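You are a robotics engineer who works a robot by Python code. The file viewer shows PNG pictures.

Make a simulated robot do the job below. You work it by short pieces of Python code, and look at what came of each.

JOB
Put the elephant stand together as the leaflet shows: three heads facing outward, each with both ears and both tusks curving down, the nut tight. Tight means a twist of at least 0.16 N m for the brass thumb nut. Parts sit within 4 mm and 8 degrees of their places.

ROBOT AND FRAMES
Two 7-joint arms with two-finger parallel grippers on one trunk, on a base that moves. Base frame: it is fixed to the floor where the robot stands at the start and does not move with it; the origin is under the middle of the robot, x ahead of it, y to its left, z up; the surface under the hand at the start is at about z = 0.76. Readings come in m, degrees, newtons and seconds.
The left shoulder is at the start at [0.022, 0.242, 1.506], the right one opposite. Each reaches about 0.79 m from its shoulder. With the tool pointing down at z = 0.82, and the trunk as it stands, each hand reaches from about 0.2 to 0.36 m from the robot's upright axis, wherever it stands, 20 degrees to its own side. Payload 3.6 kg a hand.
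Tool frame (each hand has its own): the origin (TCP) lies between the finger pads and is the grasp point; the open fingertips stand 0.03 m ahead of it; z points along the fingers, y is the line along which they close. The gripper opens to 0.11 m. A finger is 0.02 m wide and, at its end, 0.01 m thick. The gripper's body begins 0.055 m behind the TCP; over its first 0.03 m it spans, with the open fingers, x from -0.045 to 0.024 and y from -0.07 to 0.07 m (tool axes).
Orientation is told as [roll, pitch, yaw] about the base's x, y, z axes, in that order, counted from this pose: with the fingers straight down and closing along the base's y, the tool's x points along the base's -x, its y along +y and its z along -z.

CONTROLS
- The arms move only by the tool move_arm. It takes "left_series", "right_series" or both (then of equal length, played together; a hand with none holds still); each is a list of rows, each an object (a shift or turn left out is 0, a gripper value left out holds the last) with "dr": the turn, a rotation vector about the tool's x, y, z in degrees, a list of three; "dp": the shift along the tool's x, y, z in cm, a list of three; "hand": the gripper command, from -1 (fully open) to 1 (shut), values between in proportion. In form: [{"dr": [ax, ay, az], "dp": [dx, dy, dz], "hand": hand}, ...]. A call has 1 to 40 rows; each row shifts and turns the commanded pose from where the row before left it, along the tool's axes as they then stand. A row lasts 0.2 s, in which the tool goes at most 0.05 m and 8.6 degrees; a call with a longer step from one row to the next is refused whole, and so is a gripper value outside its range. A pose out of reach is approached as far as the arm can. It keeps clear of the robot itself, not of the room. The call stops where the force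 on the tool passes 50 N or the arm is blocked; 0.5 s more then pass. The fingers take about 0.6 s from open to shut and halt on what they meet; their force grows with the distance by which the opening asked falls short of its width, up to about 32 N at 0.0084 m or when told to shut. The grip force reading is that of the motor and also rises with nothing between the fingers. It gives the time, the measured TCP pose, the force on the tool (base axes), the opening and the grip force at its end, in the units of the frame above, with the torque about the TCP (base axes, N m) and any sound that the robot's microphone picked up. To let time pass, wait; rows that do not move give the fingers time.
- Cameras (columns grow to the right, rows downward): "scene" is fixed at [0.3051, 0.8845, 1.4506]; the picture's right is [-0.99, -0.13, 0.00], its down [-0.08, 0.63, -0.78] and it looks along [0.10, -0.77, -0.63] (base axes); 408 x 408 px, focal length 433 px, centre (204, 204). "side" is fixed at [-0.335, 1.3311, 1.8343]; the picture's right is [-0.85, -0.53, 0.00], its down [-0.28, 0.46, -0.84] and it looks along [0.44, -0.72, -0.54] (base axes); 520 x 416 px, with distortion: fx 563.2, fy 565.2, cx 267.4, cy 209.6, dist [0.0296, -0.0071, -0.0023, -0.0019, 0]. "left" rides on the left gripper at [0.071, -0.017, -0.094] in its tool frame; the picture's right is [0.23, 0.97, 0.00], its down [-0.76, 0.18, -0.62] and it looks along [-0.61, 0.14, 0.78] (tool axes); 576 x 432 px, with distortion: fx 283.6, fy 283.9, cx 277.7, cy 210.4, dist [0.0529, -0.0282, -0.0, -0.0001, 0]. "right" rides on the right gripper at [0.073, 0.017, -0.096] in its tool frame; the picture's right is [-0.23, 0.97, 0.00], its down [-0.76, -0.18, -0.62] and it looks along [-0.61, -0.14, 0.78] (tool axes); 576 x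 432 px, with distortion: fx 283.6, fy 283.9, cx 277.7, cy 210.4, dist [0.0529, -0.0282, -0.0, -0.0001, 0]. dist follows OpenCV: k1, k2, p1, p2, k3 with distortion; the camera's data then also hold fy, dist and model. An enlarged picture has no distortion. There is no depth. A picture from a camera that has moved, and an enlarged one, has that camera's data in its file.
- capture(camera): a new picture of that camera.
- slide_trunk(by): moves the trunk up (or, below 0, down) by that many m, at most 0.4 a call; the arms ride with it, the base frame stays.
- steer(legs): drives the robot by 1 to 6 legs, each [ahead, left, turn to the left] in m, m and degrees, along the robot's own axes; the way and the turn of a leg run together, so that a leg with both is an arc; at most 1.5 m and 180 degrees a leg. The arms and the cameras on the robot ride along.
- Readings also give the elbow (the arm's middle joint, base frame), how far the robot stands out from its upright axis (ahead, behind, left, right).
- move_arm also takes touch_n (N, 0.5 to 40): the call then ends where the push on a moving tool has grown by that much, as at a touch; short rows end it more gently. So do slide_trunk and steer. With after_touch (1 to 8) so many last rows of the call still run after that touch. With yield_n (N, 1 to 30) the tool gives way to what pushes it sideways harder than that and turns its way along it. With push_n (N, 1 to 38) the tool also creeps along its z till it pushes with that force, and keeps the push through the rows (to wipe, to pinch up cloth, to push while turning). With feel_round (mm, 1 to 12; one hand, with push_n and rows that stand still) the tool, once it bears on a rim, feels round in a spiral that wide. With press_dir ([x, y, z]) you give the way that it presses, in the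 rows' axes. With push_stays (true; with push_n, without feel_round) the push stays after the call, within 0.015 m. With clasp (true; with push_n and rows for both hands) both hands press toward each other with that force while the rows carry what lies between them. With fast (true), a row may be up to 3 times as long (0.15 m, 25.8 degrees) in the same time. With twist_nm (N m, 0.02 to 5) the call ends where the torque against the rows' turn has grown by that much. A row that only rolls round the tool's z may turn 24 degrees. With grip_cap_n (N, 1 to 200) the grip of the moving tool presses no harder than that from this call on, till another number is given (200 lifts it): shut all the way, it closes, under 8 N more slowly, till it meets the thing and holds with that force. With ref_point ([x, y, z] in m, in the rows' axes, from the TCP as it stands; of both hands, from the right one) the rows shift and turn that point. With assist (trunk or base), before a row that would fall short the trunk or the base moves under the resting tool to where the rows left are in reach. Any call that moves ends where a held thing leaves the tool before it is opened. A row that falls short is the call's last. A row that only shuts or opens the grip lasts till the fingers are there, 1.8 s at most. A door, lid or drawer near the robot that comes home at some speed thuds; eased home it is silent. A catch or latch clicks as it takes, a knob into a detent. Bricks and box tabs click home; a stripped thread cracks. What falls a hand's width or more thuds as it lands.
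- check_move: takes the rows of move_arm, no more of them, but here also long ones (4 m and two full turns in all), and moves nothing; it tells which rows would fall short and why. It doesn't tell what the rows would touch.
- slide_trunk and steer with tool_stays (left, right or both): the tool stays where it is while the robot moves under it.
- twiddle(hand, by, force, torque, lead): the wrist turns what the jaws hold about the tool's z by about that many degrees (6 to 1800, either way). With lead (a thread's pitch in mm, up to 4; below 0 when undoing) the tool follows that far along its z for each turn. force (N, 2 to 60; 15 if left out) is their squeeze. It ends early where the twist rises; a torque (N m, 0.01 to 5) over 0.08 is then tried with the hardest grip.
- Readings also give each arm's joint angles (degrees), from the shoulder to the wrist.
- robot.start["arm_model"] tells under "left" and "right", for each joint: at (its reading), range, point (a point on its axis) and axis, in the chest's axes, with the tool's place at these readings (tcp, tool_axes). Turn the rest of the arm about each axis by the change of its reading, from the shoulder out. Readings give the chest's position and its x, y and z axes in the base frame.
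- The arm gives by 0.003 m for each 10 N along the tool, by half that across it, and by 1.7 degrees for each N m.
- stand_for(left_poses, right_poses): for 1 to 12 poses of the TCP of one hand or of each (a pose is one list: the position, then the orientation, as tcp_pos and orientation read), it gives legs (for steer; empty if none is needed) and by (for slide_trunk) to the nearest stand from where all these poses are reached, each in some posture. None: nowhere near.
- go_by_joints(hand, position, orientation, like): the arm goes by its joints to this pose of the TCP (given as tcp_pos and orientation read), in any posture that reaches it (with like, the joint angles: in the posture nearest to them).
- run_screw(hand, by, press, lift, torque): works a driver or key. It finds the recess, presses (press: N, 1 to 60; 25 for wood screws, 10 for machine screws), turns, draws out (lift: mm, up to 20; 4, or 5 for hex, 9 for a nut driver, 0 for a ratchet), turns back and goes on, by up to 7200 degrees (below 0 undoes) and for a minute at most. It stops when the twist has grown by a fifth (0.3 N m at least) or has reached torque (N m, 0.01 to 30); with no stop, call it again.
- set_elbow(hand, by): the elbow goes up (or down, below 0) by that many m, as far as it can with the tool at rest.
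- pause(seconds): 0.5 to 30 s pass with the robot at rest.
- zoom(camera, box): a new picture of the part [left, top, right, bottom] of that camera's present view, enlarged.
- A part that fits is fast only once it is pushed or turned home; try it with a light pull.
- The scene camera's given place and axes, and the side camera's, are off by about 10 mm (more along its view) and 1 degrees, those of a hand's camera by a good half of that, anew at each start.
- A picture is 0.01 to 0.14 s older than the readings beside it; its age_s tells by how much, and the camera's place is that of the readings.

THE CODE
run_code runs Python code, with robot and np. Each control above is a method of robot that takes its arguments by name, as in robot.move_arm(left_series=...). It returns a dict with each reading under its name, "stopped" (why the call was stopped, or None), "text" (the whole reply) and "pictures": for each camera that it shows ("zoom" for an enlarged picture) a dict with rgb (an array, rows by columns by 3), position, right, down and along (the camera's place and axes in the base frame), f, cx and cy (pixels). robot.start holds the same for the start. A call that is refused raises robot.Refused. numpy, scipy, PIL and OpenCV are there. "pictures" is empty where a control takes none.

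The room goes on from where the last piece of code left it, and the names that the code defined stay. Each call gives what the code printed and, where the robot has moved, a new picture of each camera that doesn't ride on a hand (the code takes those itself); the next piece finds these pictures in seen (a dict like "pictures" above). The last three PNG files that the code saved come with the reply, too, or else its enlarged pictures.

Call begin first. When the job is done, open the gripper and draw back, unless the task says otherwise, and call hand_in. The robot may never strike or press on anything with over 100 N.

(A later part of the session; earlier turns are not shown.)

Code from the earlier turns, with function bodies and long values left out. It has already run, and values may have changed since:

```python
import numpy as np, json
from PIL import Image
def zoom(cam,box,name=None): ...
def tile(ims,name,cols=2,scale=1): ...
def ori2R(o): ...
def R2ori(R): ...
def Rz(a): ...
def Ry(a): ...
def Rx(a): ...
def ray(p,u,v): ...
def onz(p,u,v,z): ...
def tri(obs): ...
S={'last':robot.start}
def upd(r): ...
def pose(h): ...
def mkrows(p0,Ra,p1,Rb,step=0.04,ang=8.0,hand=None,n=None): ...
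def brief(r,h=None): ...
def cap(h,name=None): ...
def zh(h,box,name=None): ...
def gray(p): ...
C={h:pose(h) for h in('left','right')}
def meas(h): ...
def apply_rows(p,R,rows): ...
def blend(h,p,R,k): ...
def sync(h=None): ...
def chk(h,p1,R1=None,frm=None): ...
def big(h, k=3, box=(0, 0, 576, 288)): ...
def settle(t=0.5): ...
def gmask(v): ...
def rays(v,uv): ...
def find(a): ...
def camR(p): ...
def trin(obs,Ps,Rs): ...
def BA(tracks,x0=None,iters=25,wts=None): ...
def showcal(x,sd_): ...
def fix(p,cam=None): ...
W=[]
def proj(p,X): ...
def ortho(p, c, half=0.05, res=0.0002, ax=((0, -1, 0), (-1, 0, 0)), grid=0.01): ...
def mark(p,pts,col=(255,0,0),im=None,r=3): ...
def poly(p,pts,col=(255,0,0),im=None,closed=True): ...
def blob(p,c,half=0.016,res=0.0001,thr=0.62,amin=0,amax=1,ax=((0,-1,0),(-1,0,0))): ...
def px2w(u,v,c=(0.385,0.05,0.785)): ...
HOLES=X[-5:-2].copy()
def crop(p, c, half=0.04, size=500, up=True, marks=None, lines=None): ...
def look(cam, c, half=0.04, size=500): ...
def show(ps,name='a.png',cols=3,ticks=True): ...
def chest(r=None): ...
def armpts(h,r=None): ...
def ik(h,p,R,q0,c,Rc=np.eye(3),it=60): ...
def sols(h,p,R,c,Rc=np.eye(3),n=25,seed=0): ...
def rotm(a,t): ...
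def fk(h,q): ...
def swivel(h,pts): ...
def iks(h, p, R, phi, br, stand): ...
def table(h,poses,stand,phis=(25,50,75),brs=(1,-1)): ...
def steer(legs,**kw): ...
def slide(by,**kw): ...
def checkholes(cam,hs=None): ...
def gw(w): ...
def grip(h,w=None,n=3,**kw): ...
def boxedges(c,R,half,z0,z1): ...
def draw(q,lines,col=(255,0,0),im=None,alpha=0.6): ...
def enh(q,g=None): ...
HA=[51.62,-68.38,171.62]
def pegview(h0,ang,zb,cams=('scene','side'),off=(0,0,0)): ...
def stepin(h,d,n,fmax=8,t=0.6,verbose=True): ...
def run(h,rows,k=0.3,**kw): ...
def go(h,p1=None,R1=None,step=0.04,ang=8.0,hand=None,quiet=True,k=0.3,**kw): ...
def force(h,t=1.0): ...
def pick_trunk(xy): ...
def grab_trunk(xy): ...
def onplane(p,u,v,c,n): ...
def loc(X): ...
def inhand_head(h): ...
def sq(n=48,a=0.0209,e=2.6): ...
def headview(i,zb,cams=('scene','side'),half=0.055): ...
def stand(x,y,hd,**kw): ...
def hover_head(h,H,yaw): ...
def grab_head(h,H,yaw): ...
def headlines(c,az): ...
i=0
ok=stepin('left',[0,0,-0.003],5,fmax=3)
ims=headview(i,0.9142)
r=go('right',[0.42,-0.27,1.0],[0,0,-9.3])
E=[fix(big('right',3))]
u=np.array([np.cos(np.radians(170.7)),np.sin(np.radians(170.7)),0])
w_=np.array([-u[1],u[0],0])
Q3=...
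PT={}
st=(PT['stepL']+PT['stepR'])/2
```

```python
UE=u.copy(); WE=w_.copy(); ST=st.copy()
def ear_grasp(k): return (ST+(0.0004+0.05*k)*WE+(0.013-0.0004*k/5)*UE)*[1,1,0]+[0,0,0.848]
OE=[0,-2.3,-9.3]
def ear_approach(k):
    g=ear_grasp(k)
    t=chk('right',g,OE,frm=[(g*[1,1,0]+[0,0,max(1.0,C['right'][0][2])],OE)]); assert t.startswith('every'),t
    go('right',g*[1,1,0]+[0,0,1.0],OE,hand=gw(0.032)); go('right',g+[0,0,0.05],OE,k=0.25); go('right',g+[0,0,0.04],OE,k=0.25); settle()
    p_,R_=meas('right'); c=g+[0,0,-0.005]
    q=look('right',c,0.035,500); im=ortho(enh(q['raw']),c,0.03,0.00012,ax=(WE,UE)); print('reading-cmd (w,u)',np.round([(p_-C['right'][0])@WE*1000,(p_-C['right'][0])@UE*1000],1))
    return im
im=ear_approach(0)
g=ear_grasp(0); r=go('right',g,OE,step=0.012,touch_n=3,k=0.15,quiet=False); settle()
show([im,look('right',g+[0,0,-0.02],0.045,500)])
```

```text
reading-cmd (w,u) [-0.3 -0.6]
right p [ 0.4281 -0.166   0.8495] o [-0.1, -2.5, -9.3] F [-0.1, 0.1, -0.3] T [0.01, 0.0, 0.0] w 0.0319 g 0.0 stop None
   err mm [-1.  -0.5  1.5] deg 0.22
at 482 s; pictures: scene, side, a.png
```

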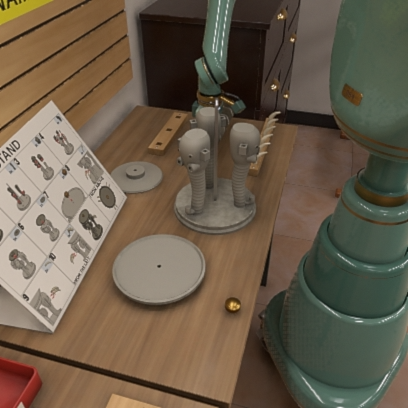

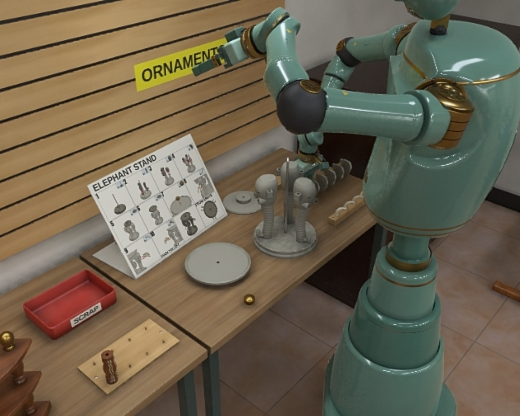

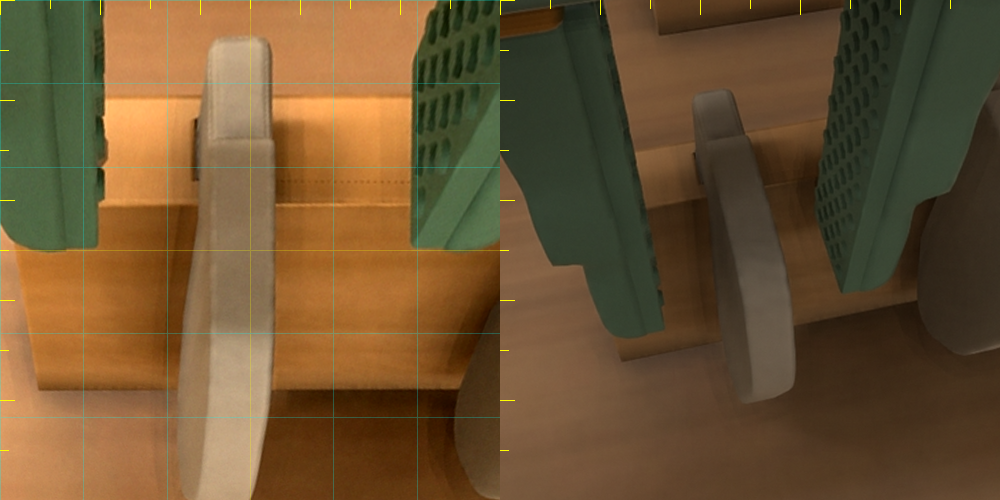

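```python
def ear_take():
    r=grip('right'); print('w',r['right_gripper_width'],force('right'),C['right'][0]); assert 0.005<r['right_gripper_width']<0.0095
    r=go('right',C['right'][0]+[0,0,0.024],step=0.004,touch_n=8,k=0.1); assert not r['stopped']
    r=go('right',C['right'][0]+[0,0,0.07],step=0.02,k=0.1); print(force('right'),r['right_gripper_width'])
ear_take()
SHOW=np.array([0.55,-0.16,1.0])
go('right',[0.47,-0.19,0.99],[0,0,-9.3],k=0.2); go('right',SHOW,[0,0,-9.3],k=0.2); settle()
p_,R_=C['right']; print(p_,meas('right')[0])
ims=[]
for cam in('scene','side'):
    q=look(cam,p_+[0,0,-0.035],0.05,600); ims.append(ortho(enh(q['raw']),p_+R_@[0,0.004,0.03],0.04,0.00012,ax=(R_[:,0],R_[:,2])))
show(ims)
```

```text
w 0.0068 (array([-1.15,  1.93,  0.88]), array([0.11, 0.03, 0.05])) [ 0.42895555 -0.1655796   0.8481325 ]
(array([ 0.28,  0.2 , -0.33]), array([-0.01,  0.04,  0.02])) 0.0068
[ 0.54988 -0.15986  1.     ] [ 0.5494 -0.1592  0.9998]
at 491 s; pictures: scene, side, a.png
```

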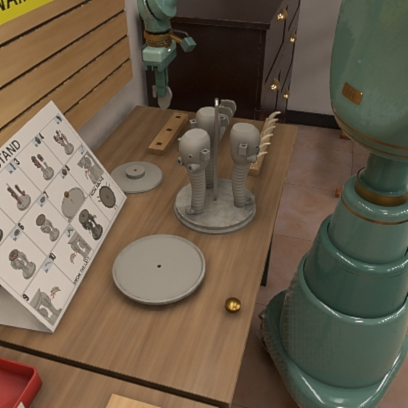

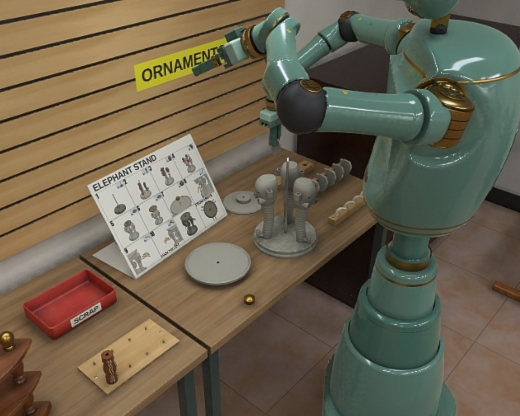

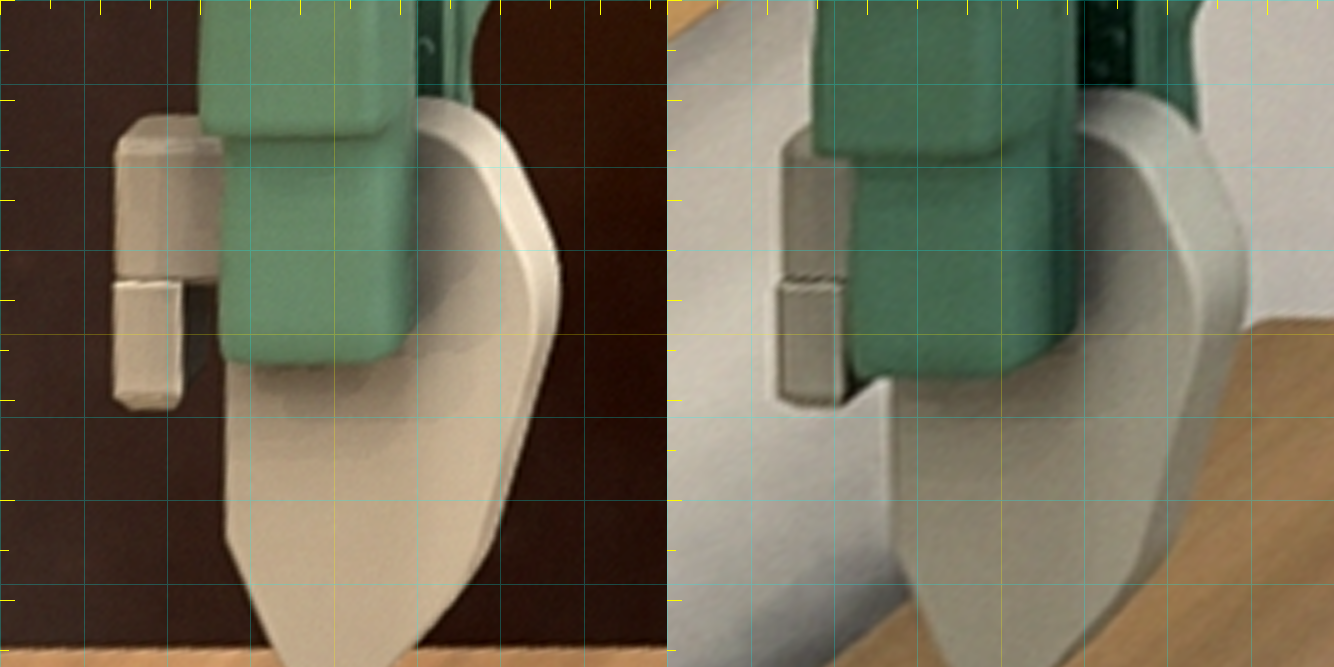

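```python
def dirv(a): return np.array([np.cos(np.radians(a)),np.sin(np.radians(a)),0])
def earsock(i,s): return np.r_[HOLES[i][:2],0.9742]+Rz(HA[i])@[0.005,s*0.035,0]
def yawpath(h,p1,yaw1,step=0.035,k=0.25):
    # vertical tool, unwrapped yaw tracked in S
    p0=C[h][0].copy(); y0=S['yaw_'+h]; n=int(np.ceil(abs(yaw1-y0)/120))or 1
    for j in range(1,n+1): r=go(h,p0+(np.array(p1)-p0)*j/n,[0,0,y0+(yaw1-y0)*j/n],step=step,k=k)
    S['yaw_'+h]=yaw1; return r
def earview(i,s,zs,cams=('scene','side'),half=0.025,Sx=None):
    Sx=earsock(i,s) if Sx is None else Sx; R=Rz(HA[i]); ims=[]
    for cam in cams:
        q=enh(look(cam,Sx+[0,0,0.008],half,600))
        im=draw(q,boxedges([Sx[0],Sx[1],zs],R,0.0041,-0.014,0.0))
        im=draw(q,boxedges(Sx,R,0.0044,0,0)[:1]+boxedges(Sx,R,(0.0078,0.0075),-0.02,0),(0,255,0),im); ims.append(im)
    return ims
def ear_hover(i,s,yaw,px=0.0224):
    assert abs((yaw+180-(HA[i]+90*s)+180)%360-180)<0.5
    Sx=earsock(i,s); tg=Sx+px*dirv(HA[i]+90*s)
    go('right',C['right'][0]*[1,1,0]+[0,0,1.15],k=0.25)
    r=yawpath('right',[tg[0],tg[1],1.15],yaw); 
    t=chk('right',[tg[0],tg[1],0.995]); assert t.startswith('every'),t
    go('right',[tg[0],tg[1],1.10],[0,0,yaw],step=0.025,k=0.25)
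    go('right',[tg[0],tg[1],1.05],[0,0,yaw],step=0.02,k=0.2,touch_n=3)
    r=go('right',[tg[0],tg[1],1.0175],[0,0,yaw],step=0.01,k=0.2,touch_n=2.5,quiet=False); settle(); print(C['right'][0],tg,r['right_elbow'],r['right_joint angles'])
S['yaw_right']=-9.3
i,s=1,1
ear_hover(i,s,201.62)
show(earview(i,s,1.0175-0.0237))
```

```text
right p [ 0.4689 -0.0058  1.017 ] o [0.2, 0.0, -158.6] F [0.1, 0.3, -0.5] T [-0.03, -0.01, 0.03] w 0.0068 g 32.4 stop None
   err mm [ 1.4 -0.2 -0.5] deg 0.30
[ 0.46775406 -0.00564167  1.0174    ] [ 0.46746757 -0.00560209  0.9742    ] [0.4095, -0.277, 1.2909] [72.3, 46.5, -94.0, 103.0, 98.9, -90.3, -90.7]
at 504 s; pictures: scene, side, a.png
```

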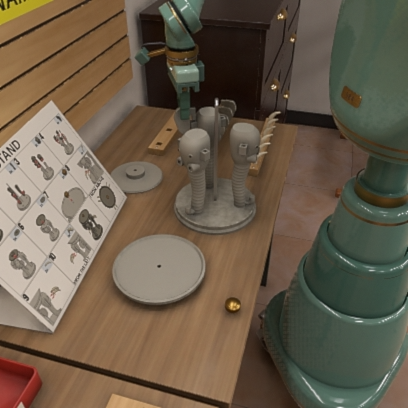

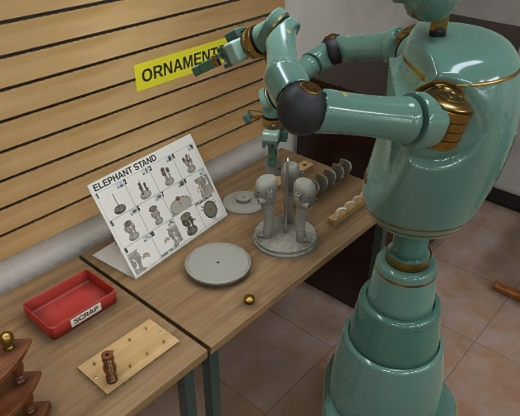

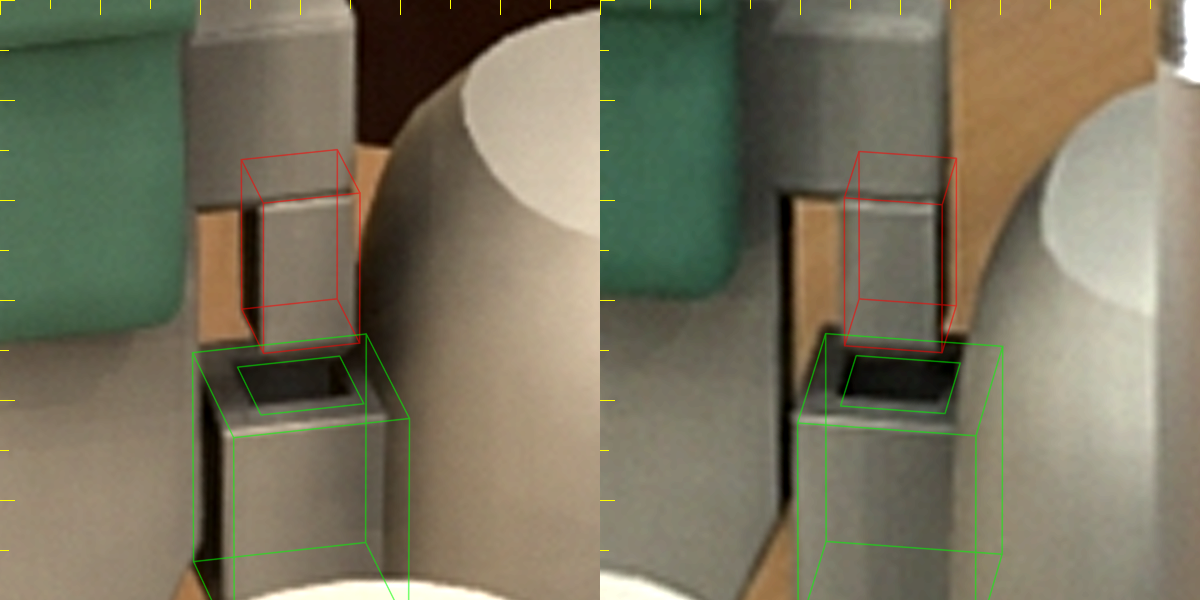

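```python
def ear_in():
    ok=stepin('right',[0,0,-0.002],3,fmax=2.5)
    if ok: ok=stepin('right',[0,0,-0.003],4,fmax=3)
    if ok: stepin('right',[0,0,-0.0015],5,fmax=4)
ear_in()
show(earview(i,s,0.9742))
```

```text
[ 468.6   -5.5 1017.2] cmd [ 467.8   -5.6 1015.4] F [ 0.02 -0.08 -0.16] T [ 0.03 -0.02  0.01] 0.0068 []
[ 468.9   -5.2 1013.8] cmd [ 467.8   -5.6 1013.4] F [ 0.3  -0.17  0.97] T [ 0.01  0.02 -0.02] 0.0068 []
[ 467.8   -6.2 1011.7] cmd [ 467.8   -5.6 1011.4] F [ 0.11 -0.11 -0.27] T [-0.05  0.02  0.  ] 0.0068 []
[ 468.5   -6.  1008.9] cmd [ 467.8   -5.6 1008.4] F [ 0.42 -0.41 -0.34] T [-0.03  0.    0.03] 0.0068 []
[ 467.4   -6.1 1006.4] cmd [ 467.8   -5.6 1005.4] F [ 0.04 -0.33 -0.17] T [-0.06 -0.02  0.04] 0.0068 []
[ 467.8   -5.8 1001.5] cmd [ 467.8   -5.6 1002.4] F [ 0.2  -0.63  0.  ] T [0.   0.   0.02] 0.0068 []
[ 467.9   -5.3 1000.6] cmd [467.8  -5.6 999.4] F [-0.18 -0.54 -0.33] T [-0.04 -0.02 -0.01] 0.0068 []
[467.4  -6.1 999.4] cmd [467.8  -5.6 997.9] F [ 1.04 -0.57  1.84] T [-0.02 -0.01  0.02] 0.0068 []
[469.5  -5.8 998.9] cmd [467.8  -5.6 996.4] F [ 0.95 -1.13  5.71] T [-0.1   0.11  0.03] 0.0068 []
at 514 s; pictures: scene, side, a.png
```

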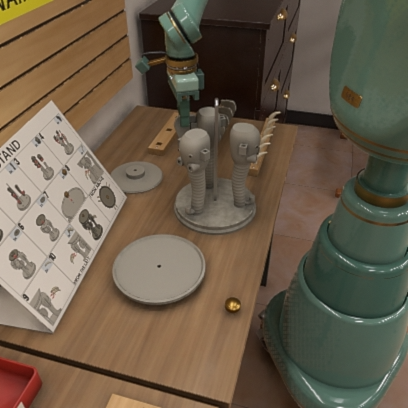

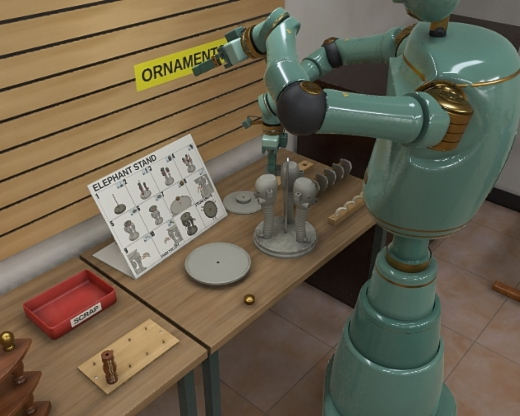

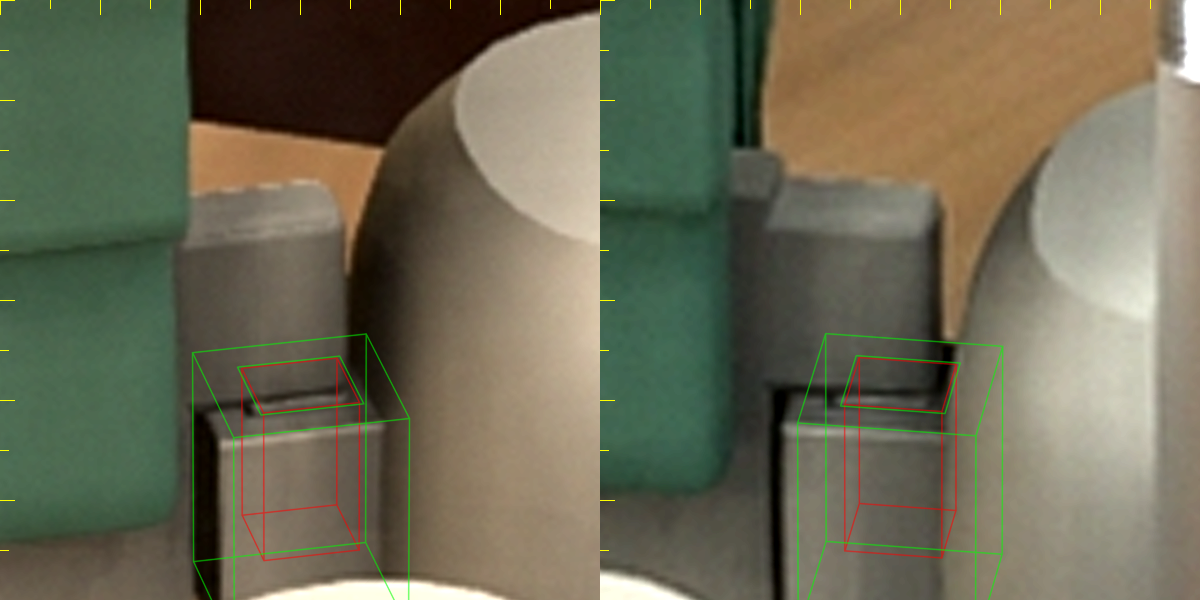

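```python
def ear_release(dz):
    go('right',C['right'][0]+[0,0,dz],k=0)
    grip('right',0.024)
    r=go('right',C['right'][0]+[0,0,0.045],step=0.012,touch_n=3,k=0.15); assert not r['stopped']
    go('right',C['right'][0]*[1,1,0]+[0,0,1.13],k=0.25)
def ear_in():
    ok=stepin('right',[0,0,-0.002],3,fmax=2.5)
    if ok: ok=stepin('right',[0,0,-0.003],3,fmax=3)
    if ok: stepin('right',[0,0,-0.0012],8,fmax=2)
def ear_fetch(k):
    g=ear_grasp(k); yawpath('right',[g[0]+0.01,min(g[1],-0.2),1.13],-9.3)
    im=ear_approach(k)
    r=go('right',g,OE,step=0.012,touch_n=3,k=0.15); assert not r['stopped']
    ear_take(); go('right',SHOW+[-0.06,-0.05,0],[0,0,-9.3],k=0.2); go('right',SHOW,[0,0,-9.3],k=0.2); settle()
    p_,R_=C['right']; print('show',((meas('right')[0]-p_)*1000).round(1))
    q=look('scene',p_+[0,0,-0.035],0.05,600); return [im,ortho(enh(q['raw']),p_+R_@[0,0.004,0.03],0.036,0.00012,ax=(R_[:,0],R_[:,2]))]
ear_release(0.002)
ims=ear_fetch(1)
i,s=1,-1
ear_hover(i,s,21.62)
show(earview(i,s,1.0175-0.0237)+ims,cols=2)
```

```text
reading-cmd (w,u) [ 0.4 -0.3]
w 0.007 (array([-0.74,  0.35,  0.1 ]), array([-0.01,  0.08,  0.04])) [ 0.4210966  -0.21509322  0.8481145 ]
(array([ 0.04,  0.19, -0.11]), array([ 0.  ,  0.03, -0.01])) 0.007
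show [ 0.3 -0.6  1.4]
right p [ 0.3618 -0.0474  1.0175] o [0.0, -0.1, 21.4] F [0.6, 0.8, 0.0] T [-0.02, -0.04, -0.01] w 0.007 g 31.5 stop None
   err mm [1.1 0.5 0. ] deg 0.24
[ 0.36095519 -0.04780004  1.0175    ] [ 0.36074399 -0.04790005  0.9742    ] [0.4053, -0.3109, 1.3273] [79.5, 52.7, -113.4, 126.1, 86.1, -81.3, 106.8]
at 548 s; pictures: scene, side, a.png
```

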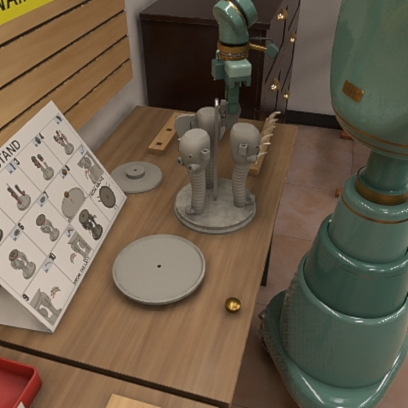

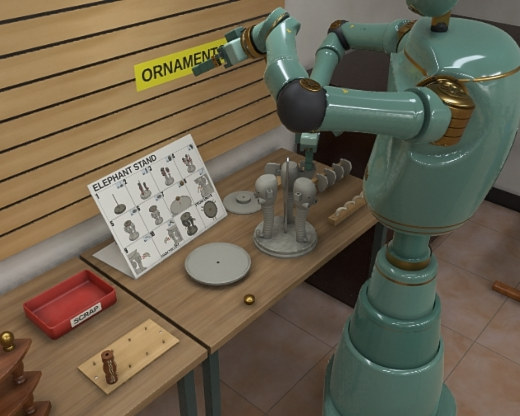

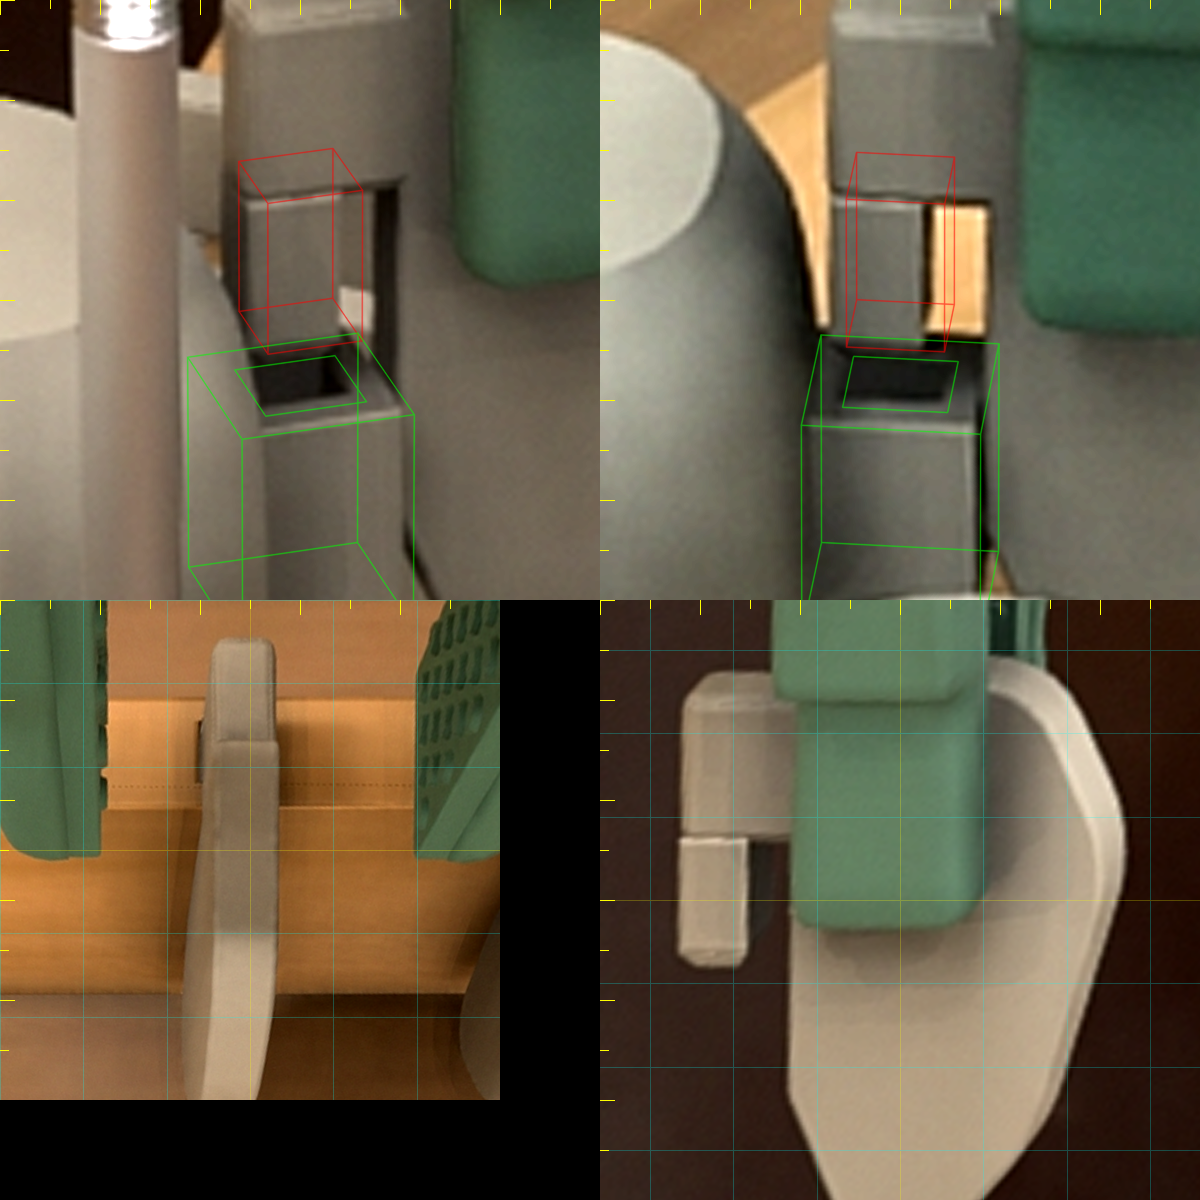

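```python
go('right',C['right'][0]+[-0.0011,-0.0004,0],k=0)
ear_in()
show(earview(i,s,0.9742))
```

```text
[ 361.2  -49.5 1016.4] cmd [ 359.9  -48.2 1015.5] F [ 0.3  -0.04 -0.19] T [-0.03  0.02  0.  ] 0.007 []
[ 361.1  -48.5 1014.8] cmd [ 359.9  -48.2 1013.5] F [ 0.04 -0.25 -0.32] T [0.01 0.01 0.  ] 0.007 []
[ 360.7  -49.1 1012.6] cmd [ 359.9  -48.2 1011.5] F [ 0.06 -0.17  0.16] T [ 0.02 -0.03  0.03] 0.007 []
[ 359.1  -48.2 1007.3] cmd [ 359.9  -48.2 1008.5] F [ 0.68 -0.42 -0.45] T [0.04 0.04 0.02] 0.007 []
[ 360.3  -49.5 1004.7] cmd [ 359.9  -48.2 1005.5] F [ 0.55  0.12 -0.59] T [-0.03  0.    0.01] 0.007 []
[ 361.2  -49.2 1003.8] cmd [ 359.9  -48.2 1002.5] F [ 0.52  0.03 -0.49] T [0.02 0.   0.  ] 0.007 []
[ 360.6  -50.4 1003. ] cmd [ 359.9  -48.2 1001.3] F [ 0.   -0.43 -0.26] T [-0.04 -0.01 -0.01] 0.007 []
[359.8 -49.4 999.1] cmd [ 359.9  -48.2 1000.1] F [ 0.38 -0.1  -0.34] T [ 0.03 -0.02  0.  ] 0.007 []
[359.5 -48.1 999. ] cmd [359.9 -48.2 998.9] F [ 0.38 -0.12 -0.46] T [0.03 0.   0.  ] 0.007 []
[359.  -48.2 998.6] cmd [359.9 -48.2 997.7] F [ 0.53 -0.18  0.22] T [ 0.   -0.03  0.  ] 0.007 []
[359.2 -48.1 998.5] cmd [359.9 -48.2 996.5] F [-0.5  -0.81  3.58] T [-0.02 -0.05  0.01] 0.007 []
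at 560 s; pictures: scene, side, a.png
```

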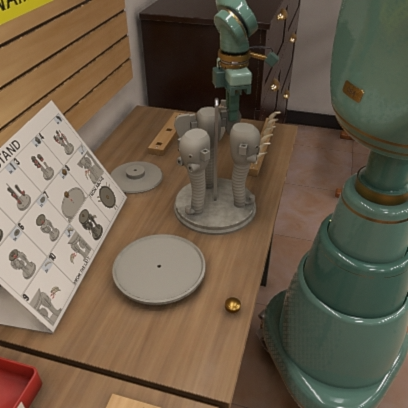

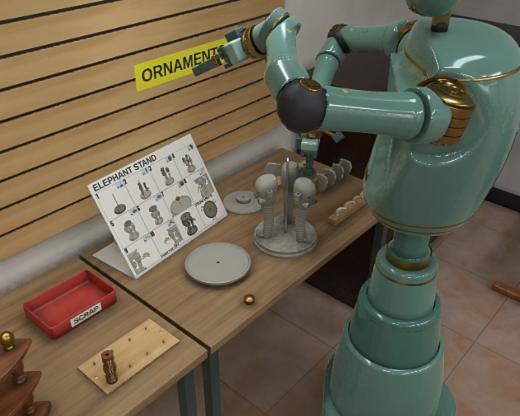

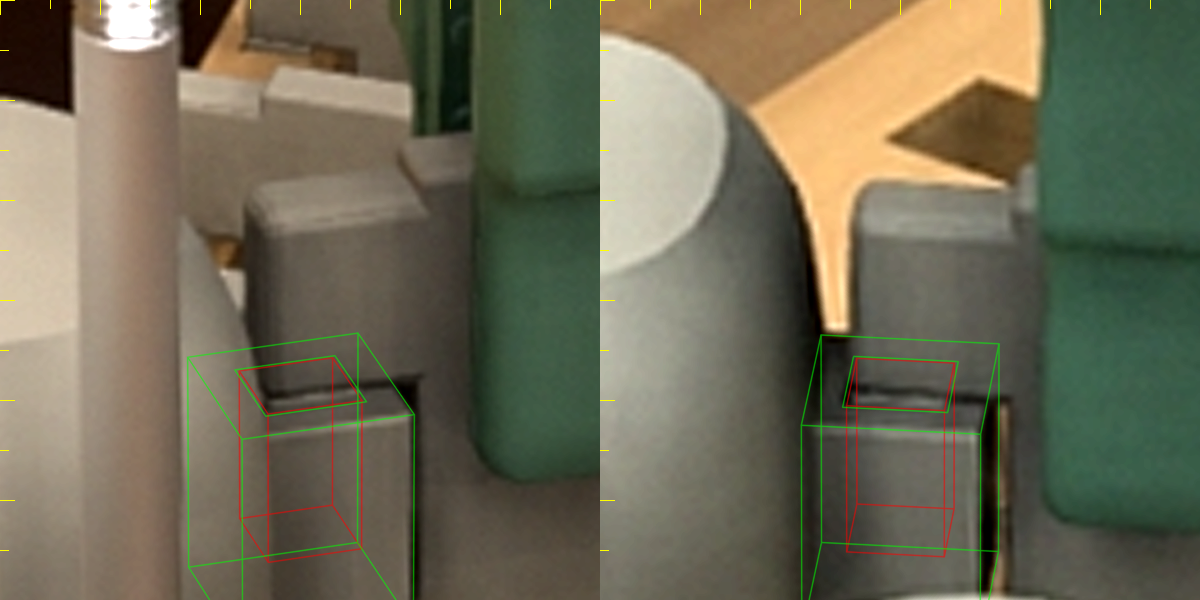

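```python
ear_release(0.0015)
ims=ear_fetch(2)
i,s=2,1
ear_hover(i,s,81.62)
def earlines(Sx,phi,zs):
    R=Rz(phi); c=np.array([Sx[0],Sx[1],zs])
    L=boxedges(c,R,0.0041,-0.014,0.0)+boxedges(c+R@[0.0025,0,0],R,(0.0066,0.004),0.0,0.0165)
    for sy in(1,-1): L.append([c+R@[a,sy*0.004,b] for a,b in((0.0092,0.0165),(0.0092,0.0185),(0.032,0.0185),(0.0385,0.0155),(0.046,-0.003),(0.0405,-0.029),(0.0305,-0.0445),(0.017,-0.047),(0.0092,-0.031),(0.0092,0))])
    return L
def earview(i,s,zs,cams=('scene','side'),half=0.035,Sx=None):
    Sx=earsock(i,s) if Sx is None else Sx; R=Rz(HA[i]); ims=[]; phi=HA[i]+90*s
    for cam in cams:
        q=enh(look(cam,Sx+[0,0,0.015]+0.012*dirv(phi),half,700))
        im=draw(q,earlines(Sx,phi,zs))
        im=draw(q,boxedges(Sx,R,0.0044,0,0)[:1]+boxedges(Sx,R,(0.0078,0.0075),-0.02,0),(0,255,0),im); ims.append(im)
    return ims
show(earview(i,s,1.0175-0.0237)+ims,cols=2)
```

```text
reading-cmd (w,u) [0.6 0.2]
w 0.0069 (array([ 1.84, -0.38,  1.02]), array([ 0.  , -0.07, -0.03])) [ 0.41301815 -0.26453634  0.848369  ]
(array([0.19, 0.29, 0.02]), array([ 0.02, -0.06, -0.01])) 0.0069
show [-0.5  0.2 -0.8]
right p [ 0.3103 -0.0101  1.0187] o [-0.1, -0.3, 81.9] F [0.0, -0.9, 0.1] T [0.0, -0.04, 0.0] w 0.0069 g 32.2 stop None
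   err mm [-1.9 -0.7  1.2] deg 0.42
[ 0.31180345 -0.0095533   1.01774   ] [ 0.31217931 -0.00941663  0.9742    ] [0.4174, -0.2644, 1.3014] [77.9, 43.6, -111.7, 131.1, 86.4, -88.0, 62.4]
at 592 s; pictures: scene, side, a.png
```

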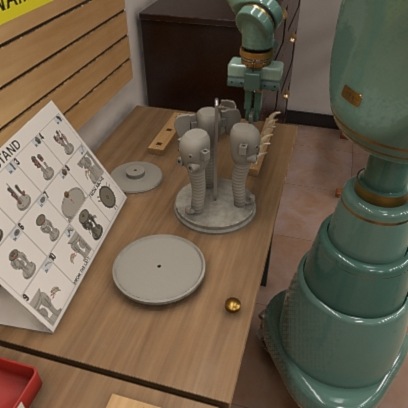

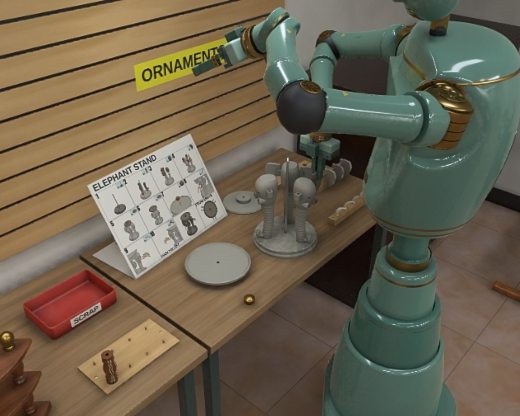

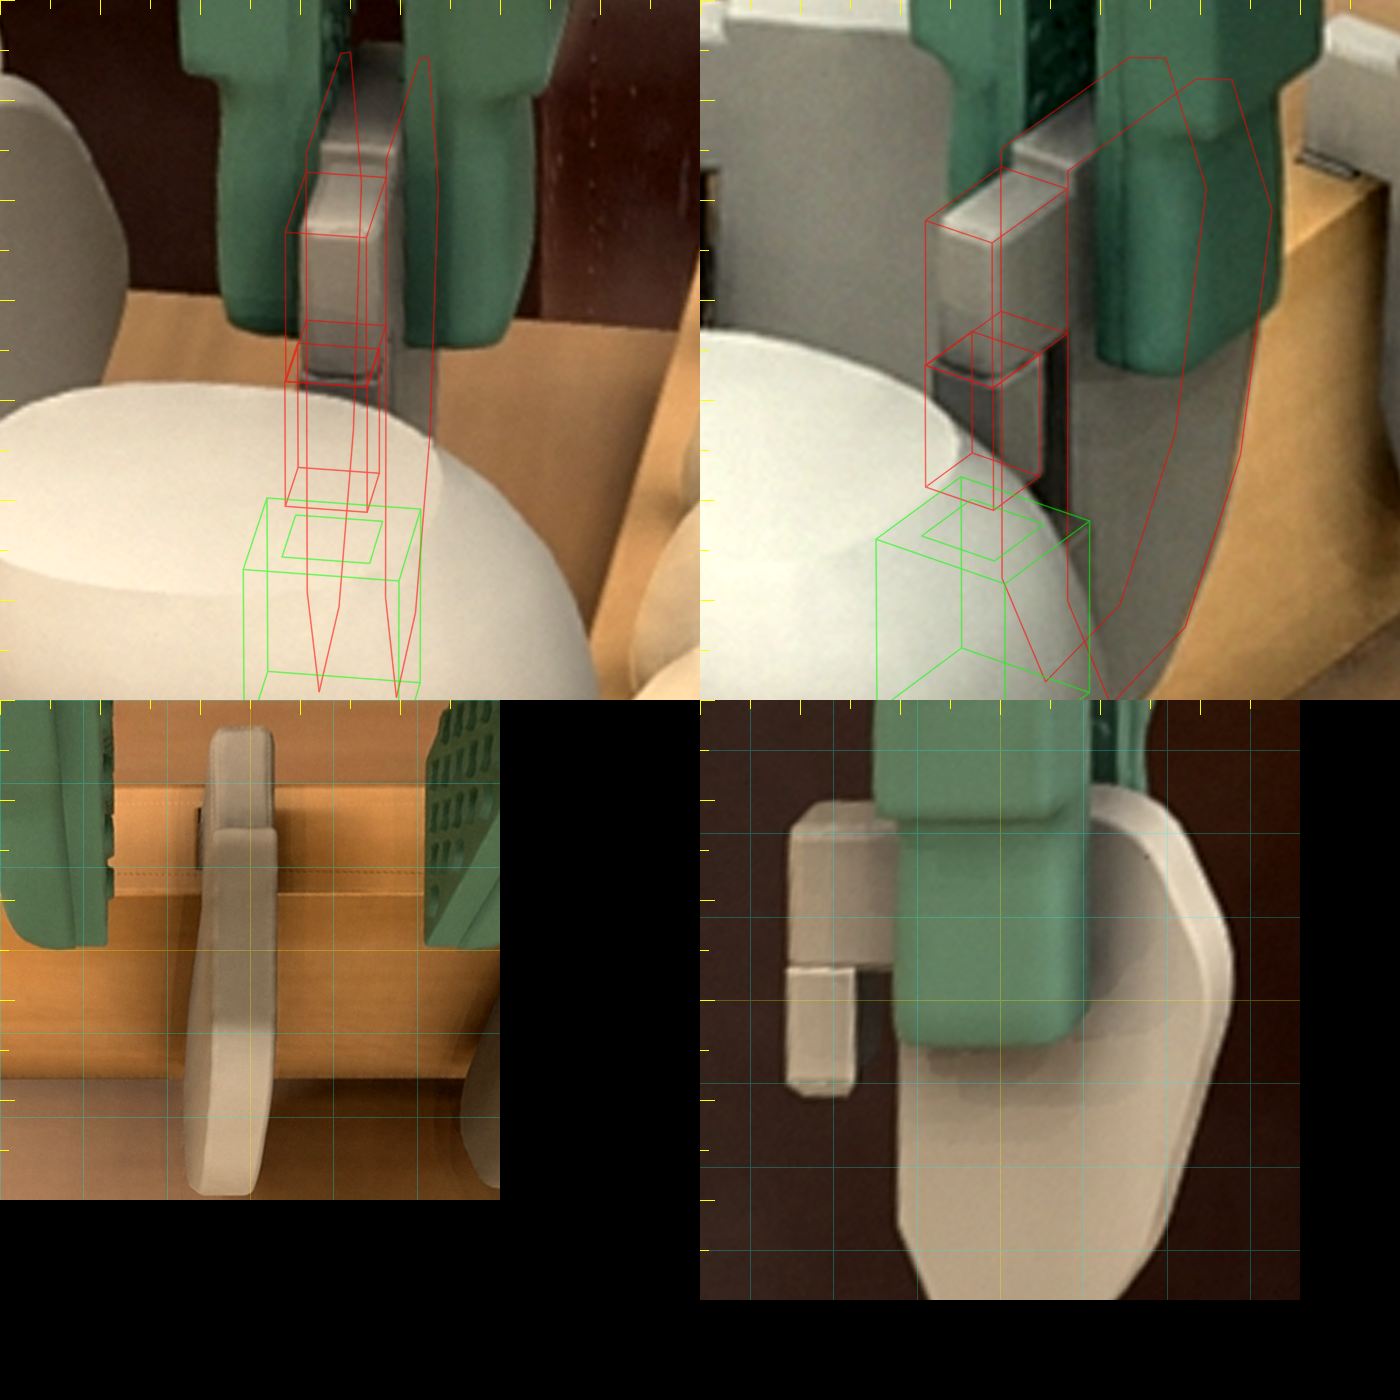

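```python
go('right',C['right'][0]+[0.0014,0,0],k=0); settle()
show(earview(i,s,1.0175-0.0237)+headview(2,0.9142),cols=2)
```

```text
at 593 s; pictures: scene, side, a.png
```

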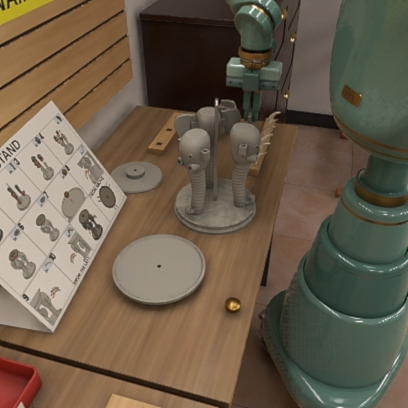

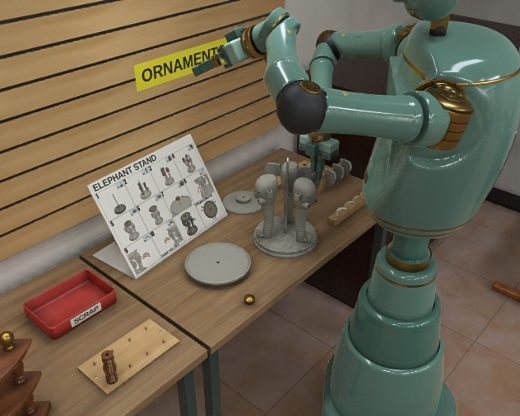

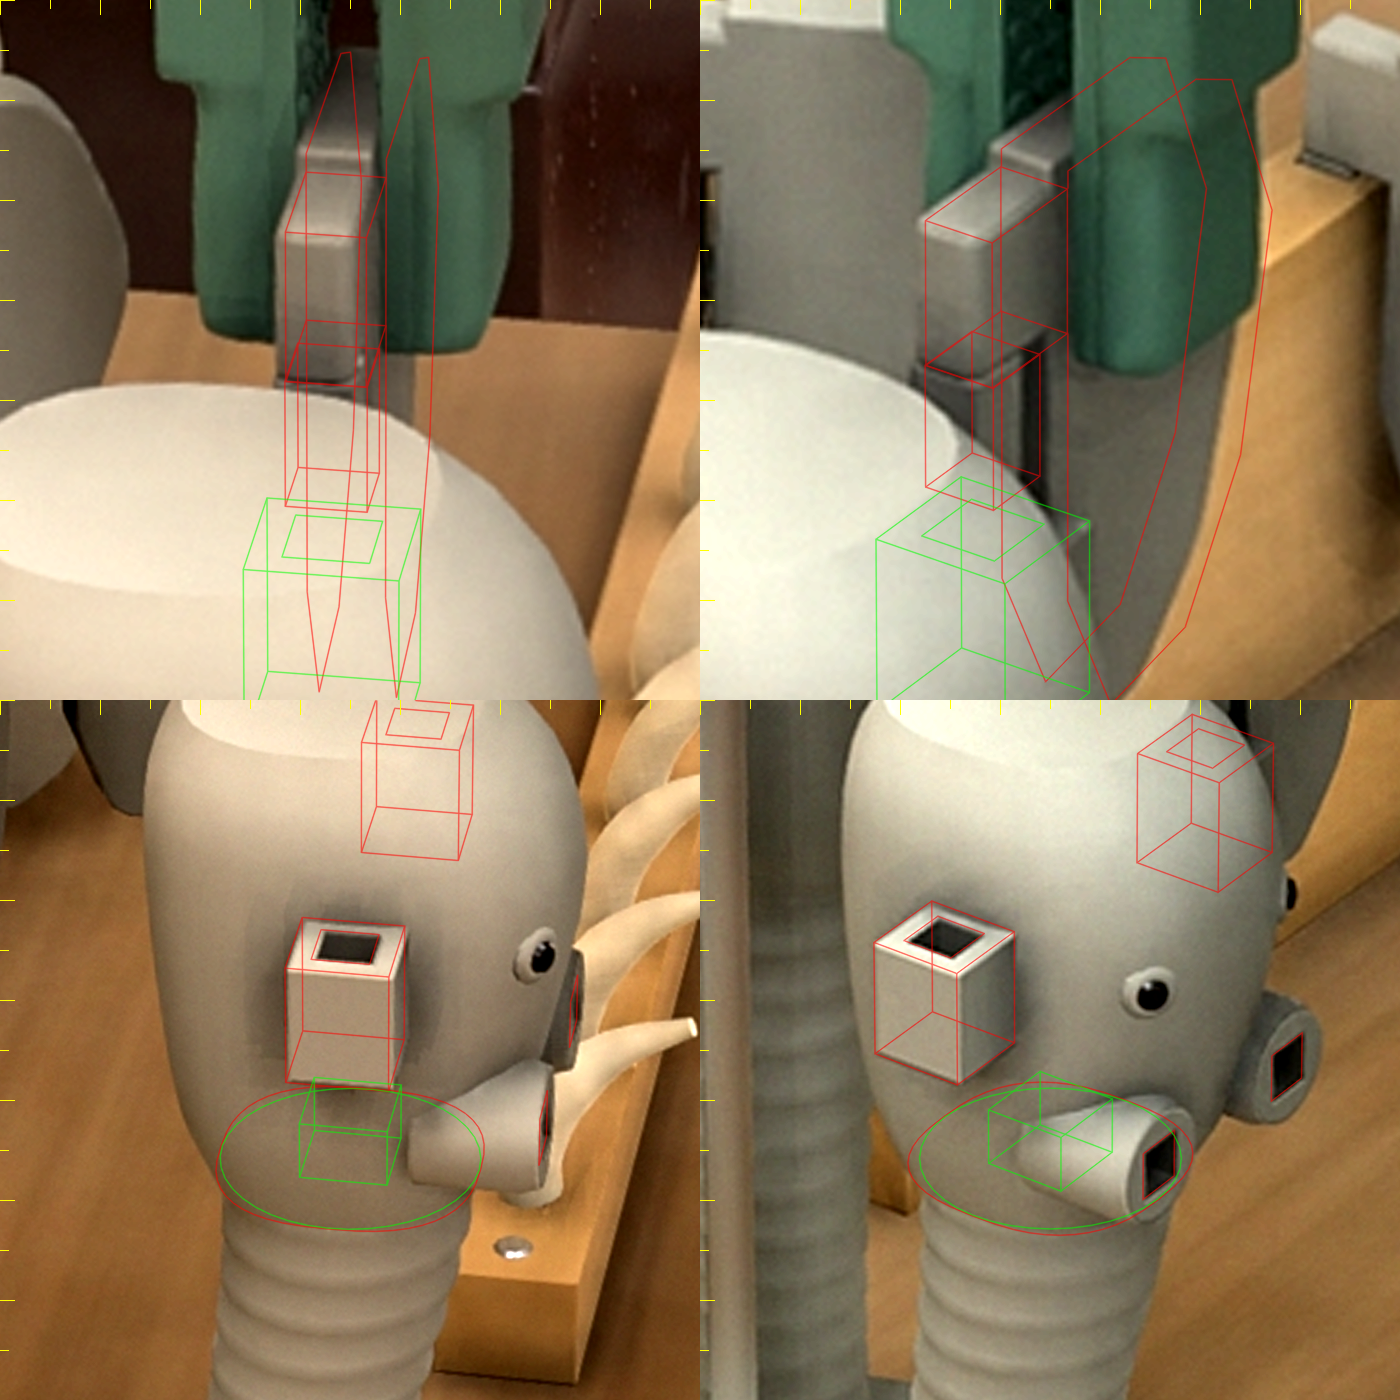

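```python
go('right',C['right'][0]+[-0.0005,-0.0007,0],k=0)
ear_in()
show(earview(i,s,0.9747))
```

```text
[ 314.5   -9.5 1016.4] cmd [ 312.7  -10.3 1015.7] F [ 0.2  -0.02 -0.51] T [ 0.   -0.02  0.03] 0.0069 []
[ 312.9   -9.3 1014.2] cmd [ 312.7  -10.3 1013.7] F [ 0.08 -0.16 -0.21] T [ 0.01 -0.01  0.03] 0.0069 []
[ 313.5   -9.4 1012.7] cmd [ 312.7  -10.3 1011.7] F [-0.58  0.17  0.39] T [ 0.    0.02 -0.01] 0.0069 []
[ 312.1   -9.3 1008.4] cmd [ 312.7  -10.3 1008.7] F [-0.38 -0.47 -0.51] T [-0.03  0.03  0.01] 0.0069 []
[ 313.1   -8.5 1007.1] cmd [ 312.7  -10.3 1005.7] F [-0.27 -0.64  0.11] T [0.01 0.02 0.02] 0.0069 []
[ 313.7  -10.3 1004. ] cmd [ 312.7  -10.3 1002.7] F [-0.18 -0.41 -0.19] T [-0.02 -0.03  0.04] 0.0069 []
[ 314.3   -8.7 1002.7] cmd [ 312.7  -10.3 1001.5] F [-0.19 -0.22 -0.64] T [-0.01 -0.03  0.02] 0.0069 []
[ 314.9   -8.9 1000.2] cmd [ 312.7  -10.3 1000.3] F [-0.48 -0.3  -0.12] T [0.   0.   0.03] 0.0069 []
[312.9 -10.3 999.9] cmd [312.7 -10.3 999.1] F [ 0.   -0.71  2.03] T [-0.03  0.03 -0.03] 0.0069 []
at 603 s; pictures: scene, side, a.png
```

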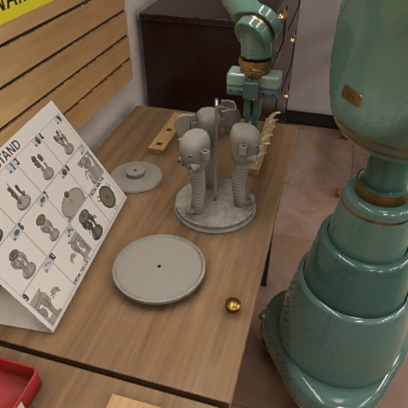

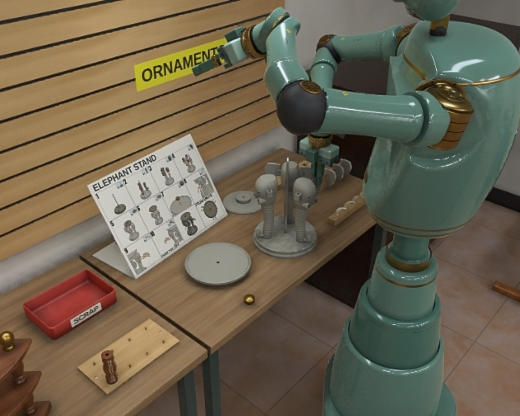

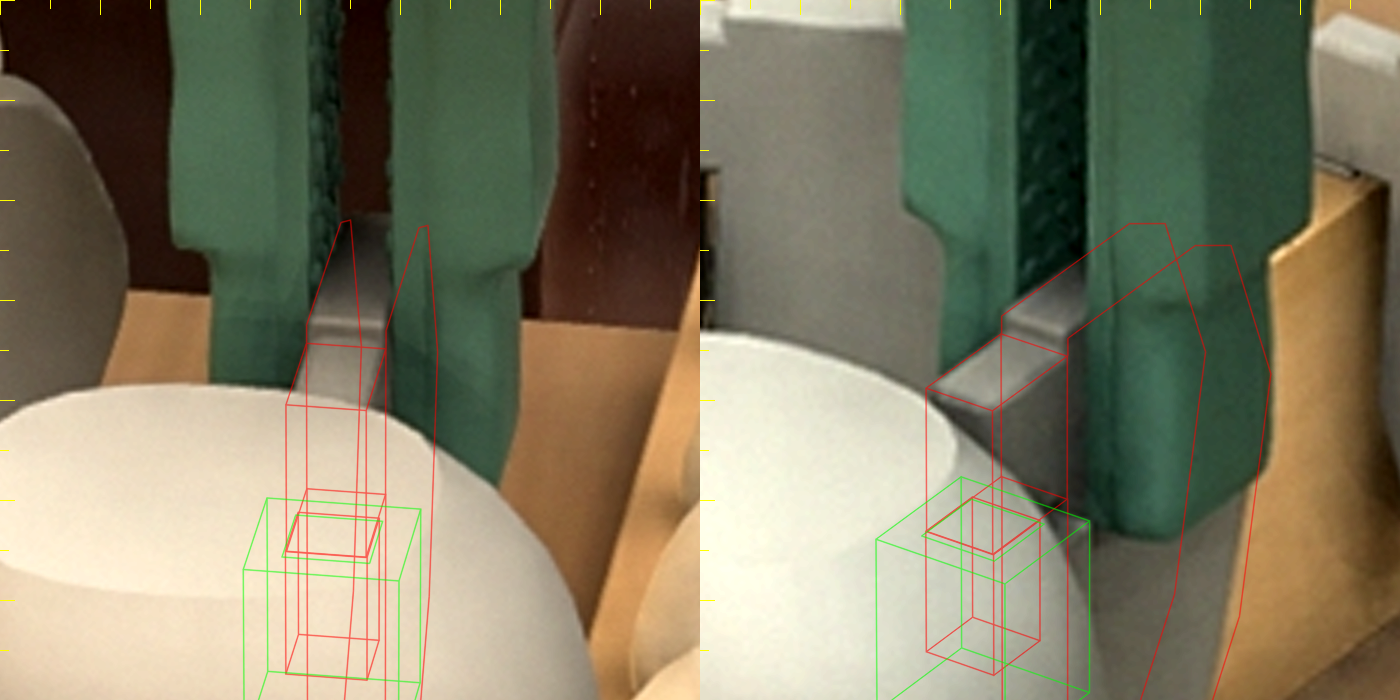

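```python
ear_release(0.0008)
ims=ear_fetch(3)
i,s=0,-1
ear_hover(i,s,141.62)
show(earview(i,s,1.0175-0.0237)+headview(0,0.9142),cols=2); show(ims,'b.png')
```

```text
reading-cmd (w,u) [ 0.6 -0.1]
w 0.007 (array([-0.38, -2.8 ,  0.45]), array([-0.07,  0.04, -0.07])) [ 0.4049837  -0.31350647  0.8480975 ]
(array([ 0.17,  0.28, -0.33]), array([-0.01,  0.01,  0.  ])) 0.007
show [0.1 1.3 0.2]
right p [0.477  0.0557 1.0167] o [-0.3, -0.3, 141.4] F [0.4, 0.6, 0.0] T [-0.02, 0.01, -0.02] w 0.007 g 31.9 stop None
   err mm [ 0.5 -0.  -0.8] deg 0.48
[0.476585  0.0557153 1.01734  ] [0.47648125 0.05571912 0.9742    ] [0.4162, -0.2206, 1.2709] [70.4, 35.6, -89.1, 92.9, 100.2, -94.6, -29.4]
at 637 s; pictures: scene, side, a.png, b.png
```

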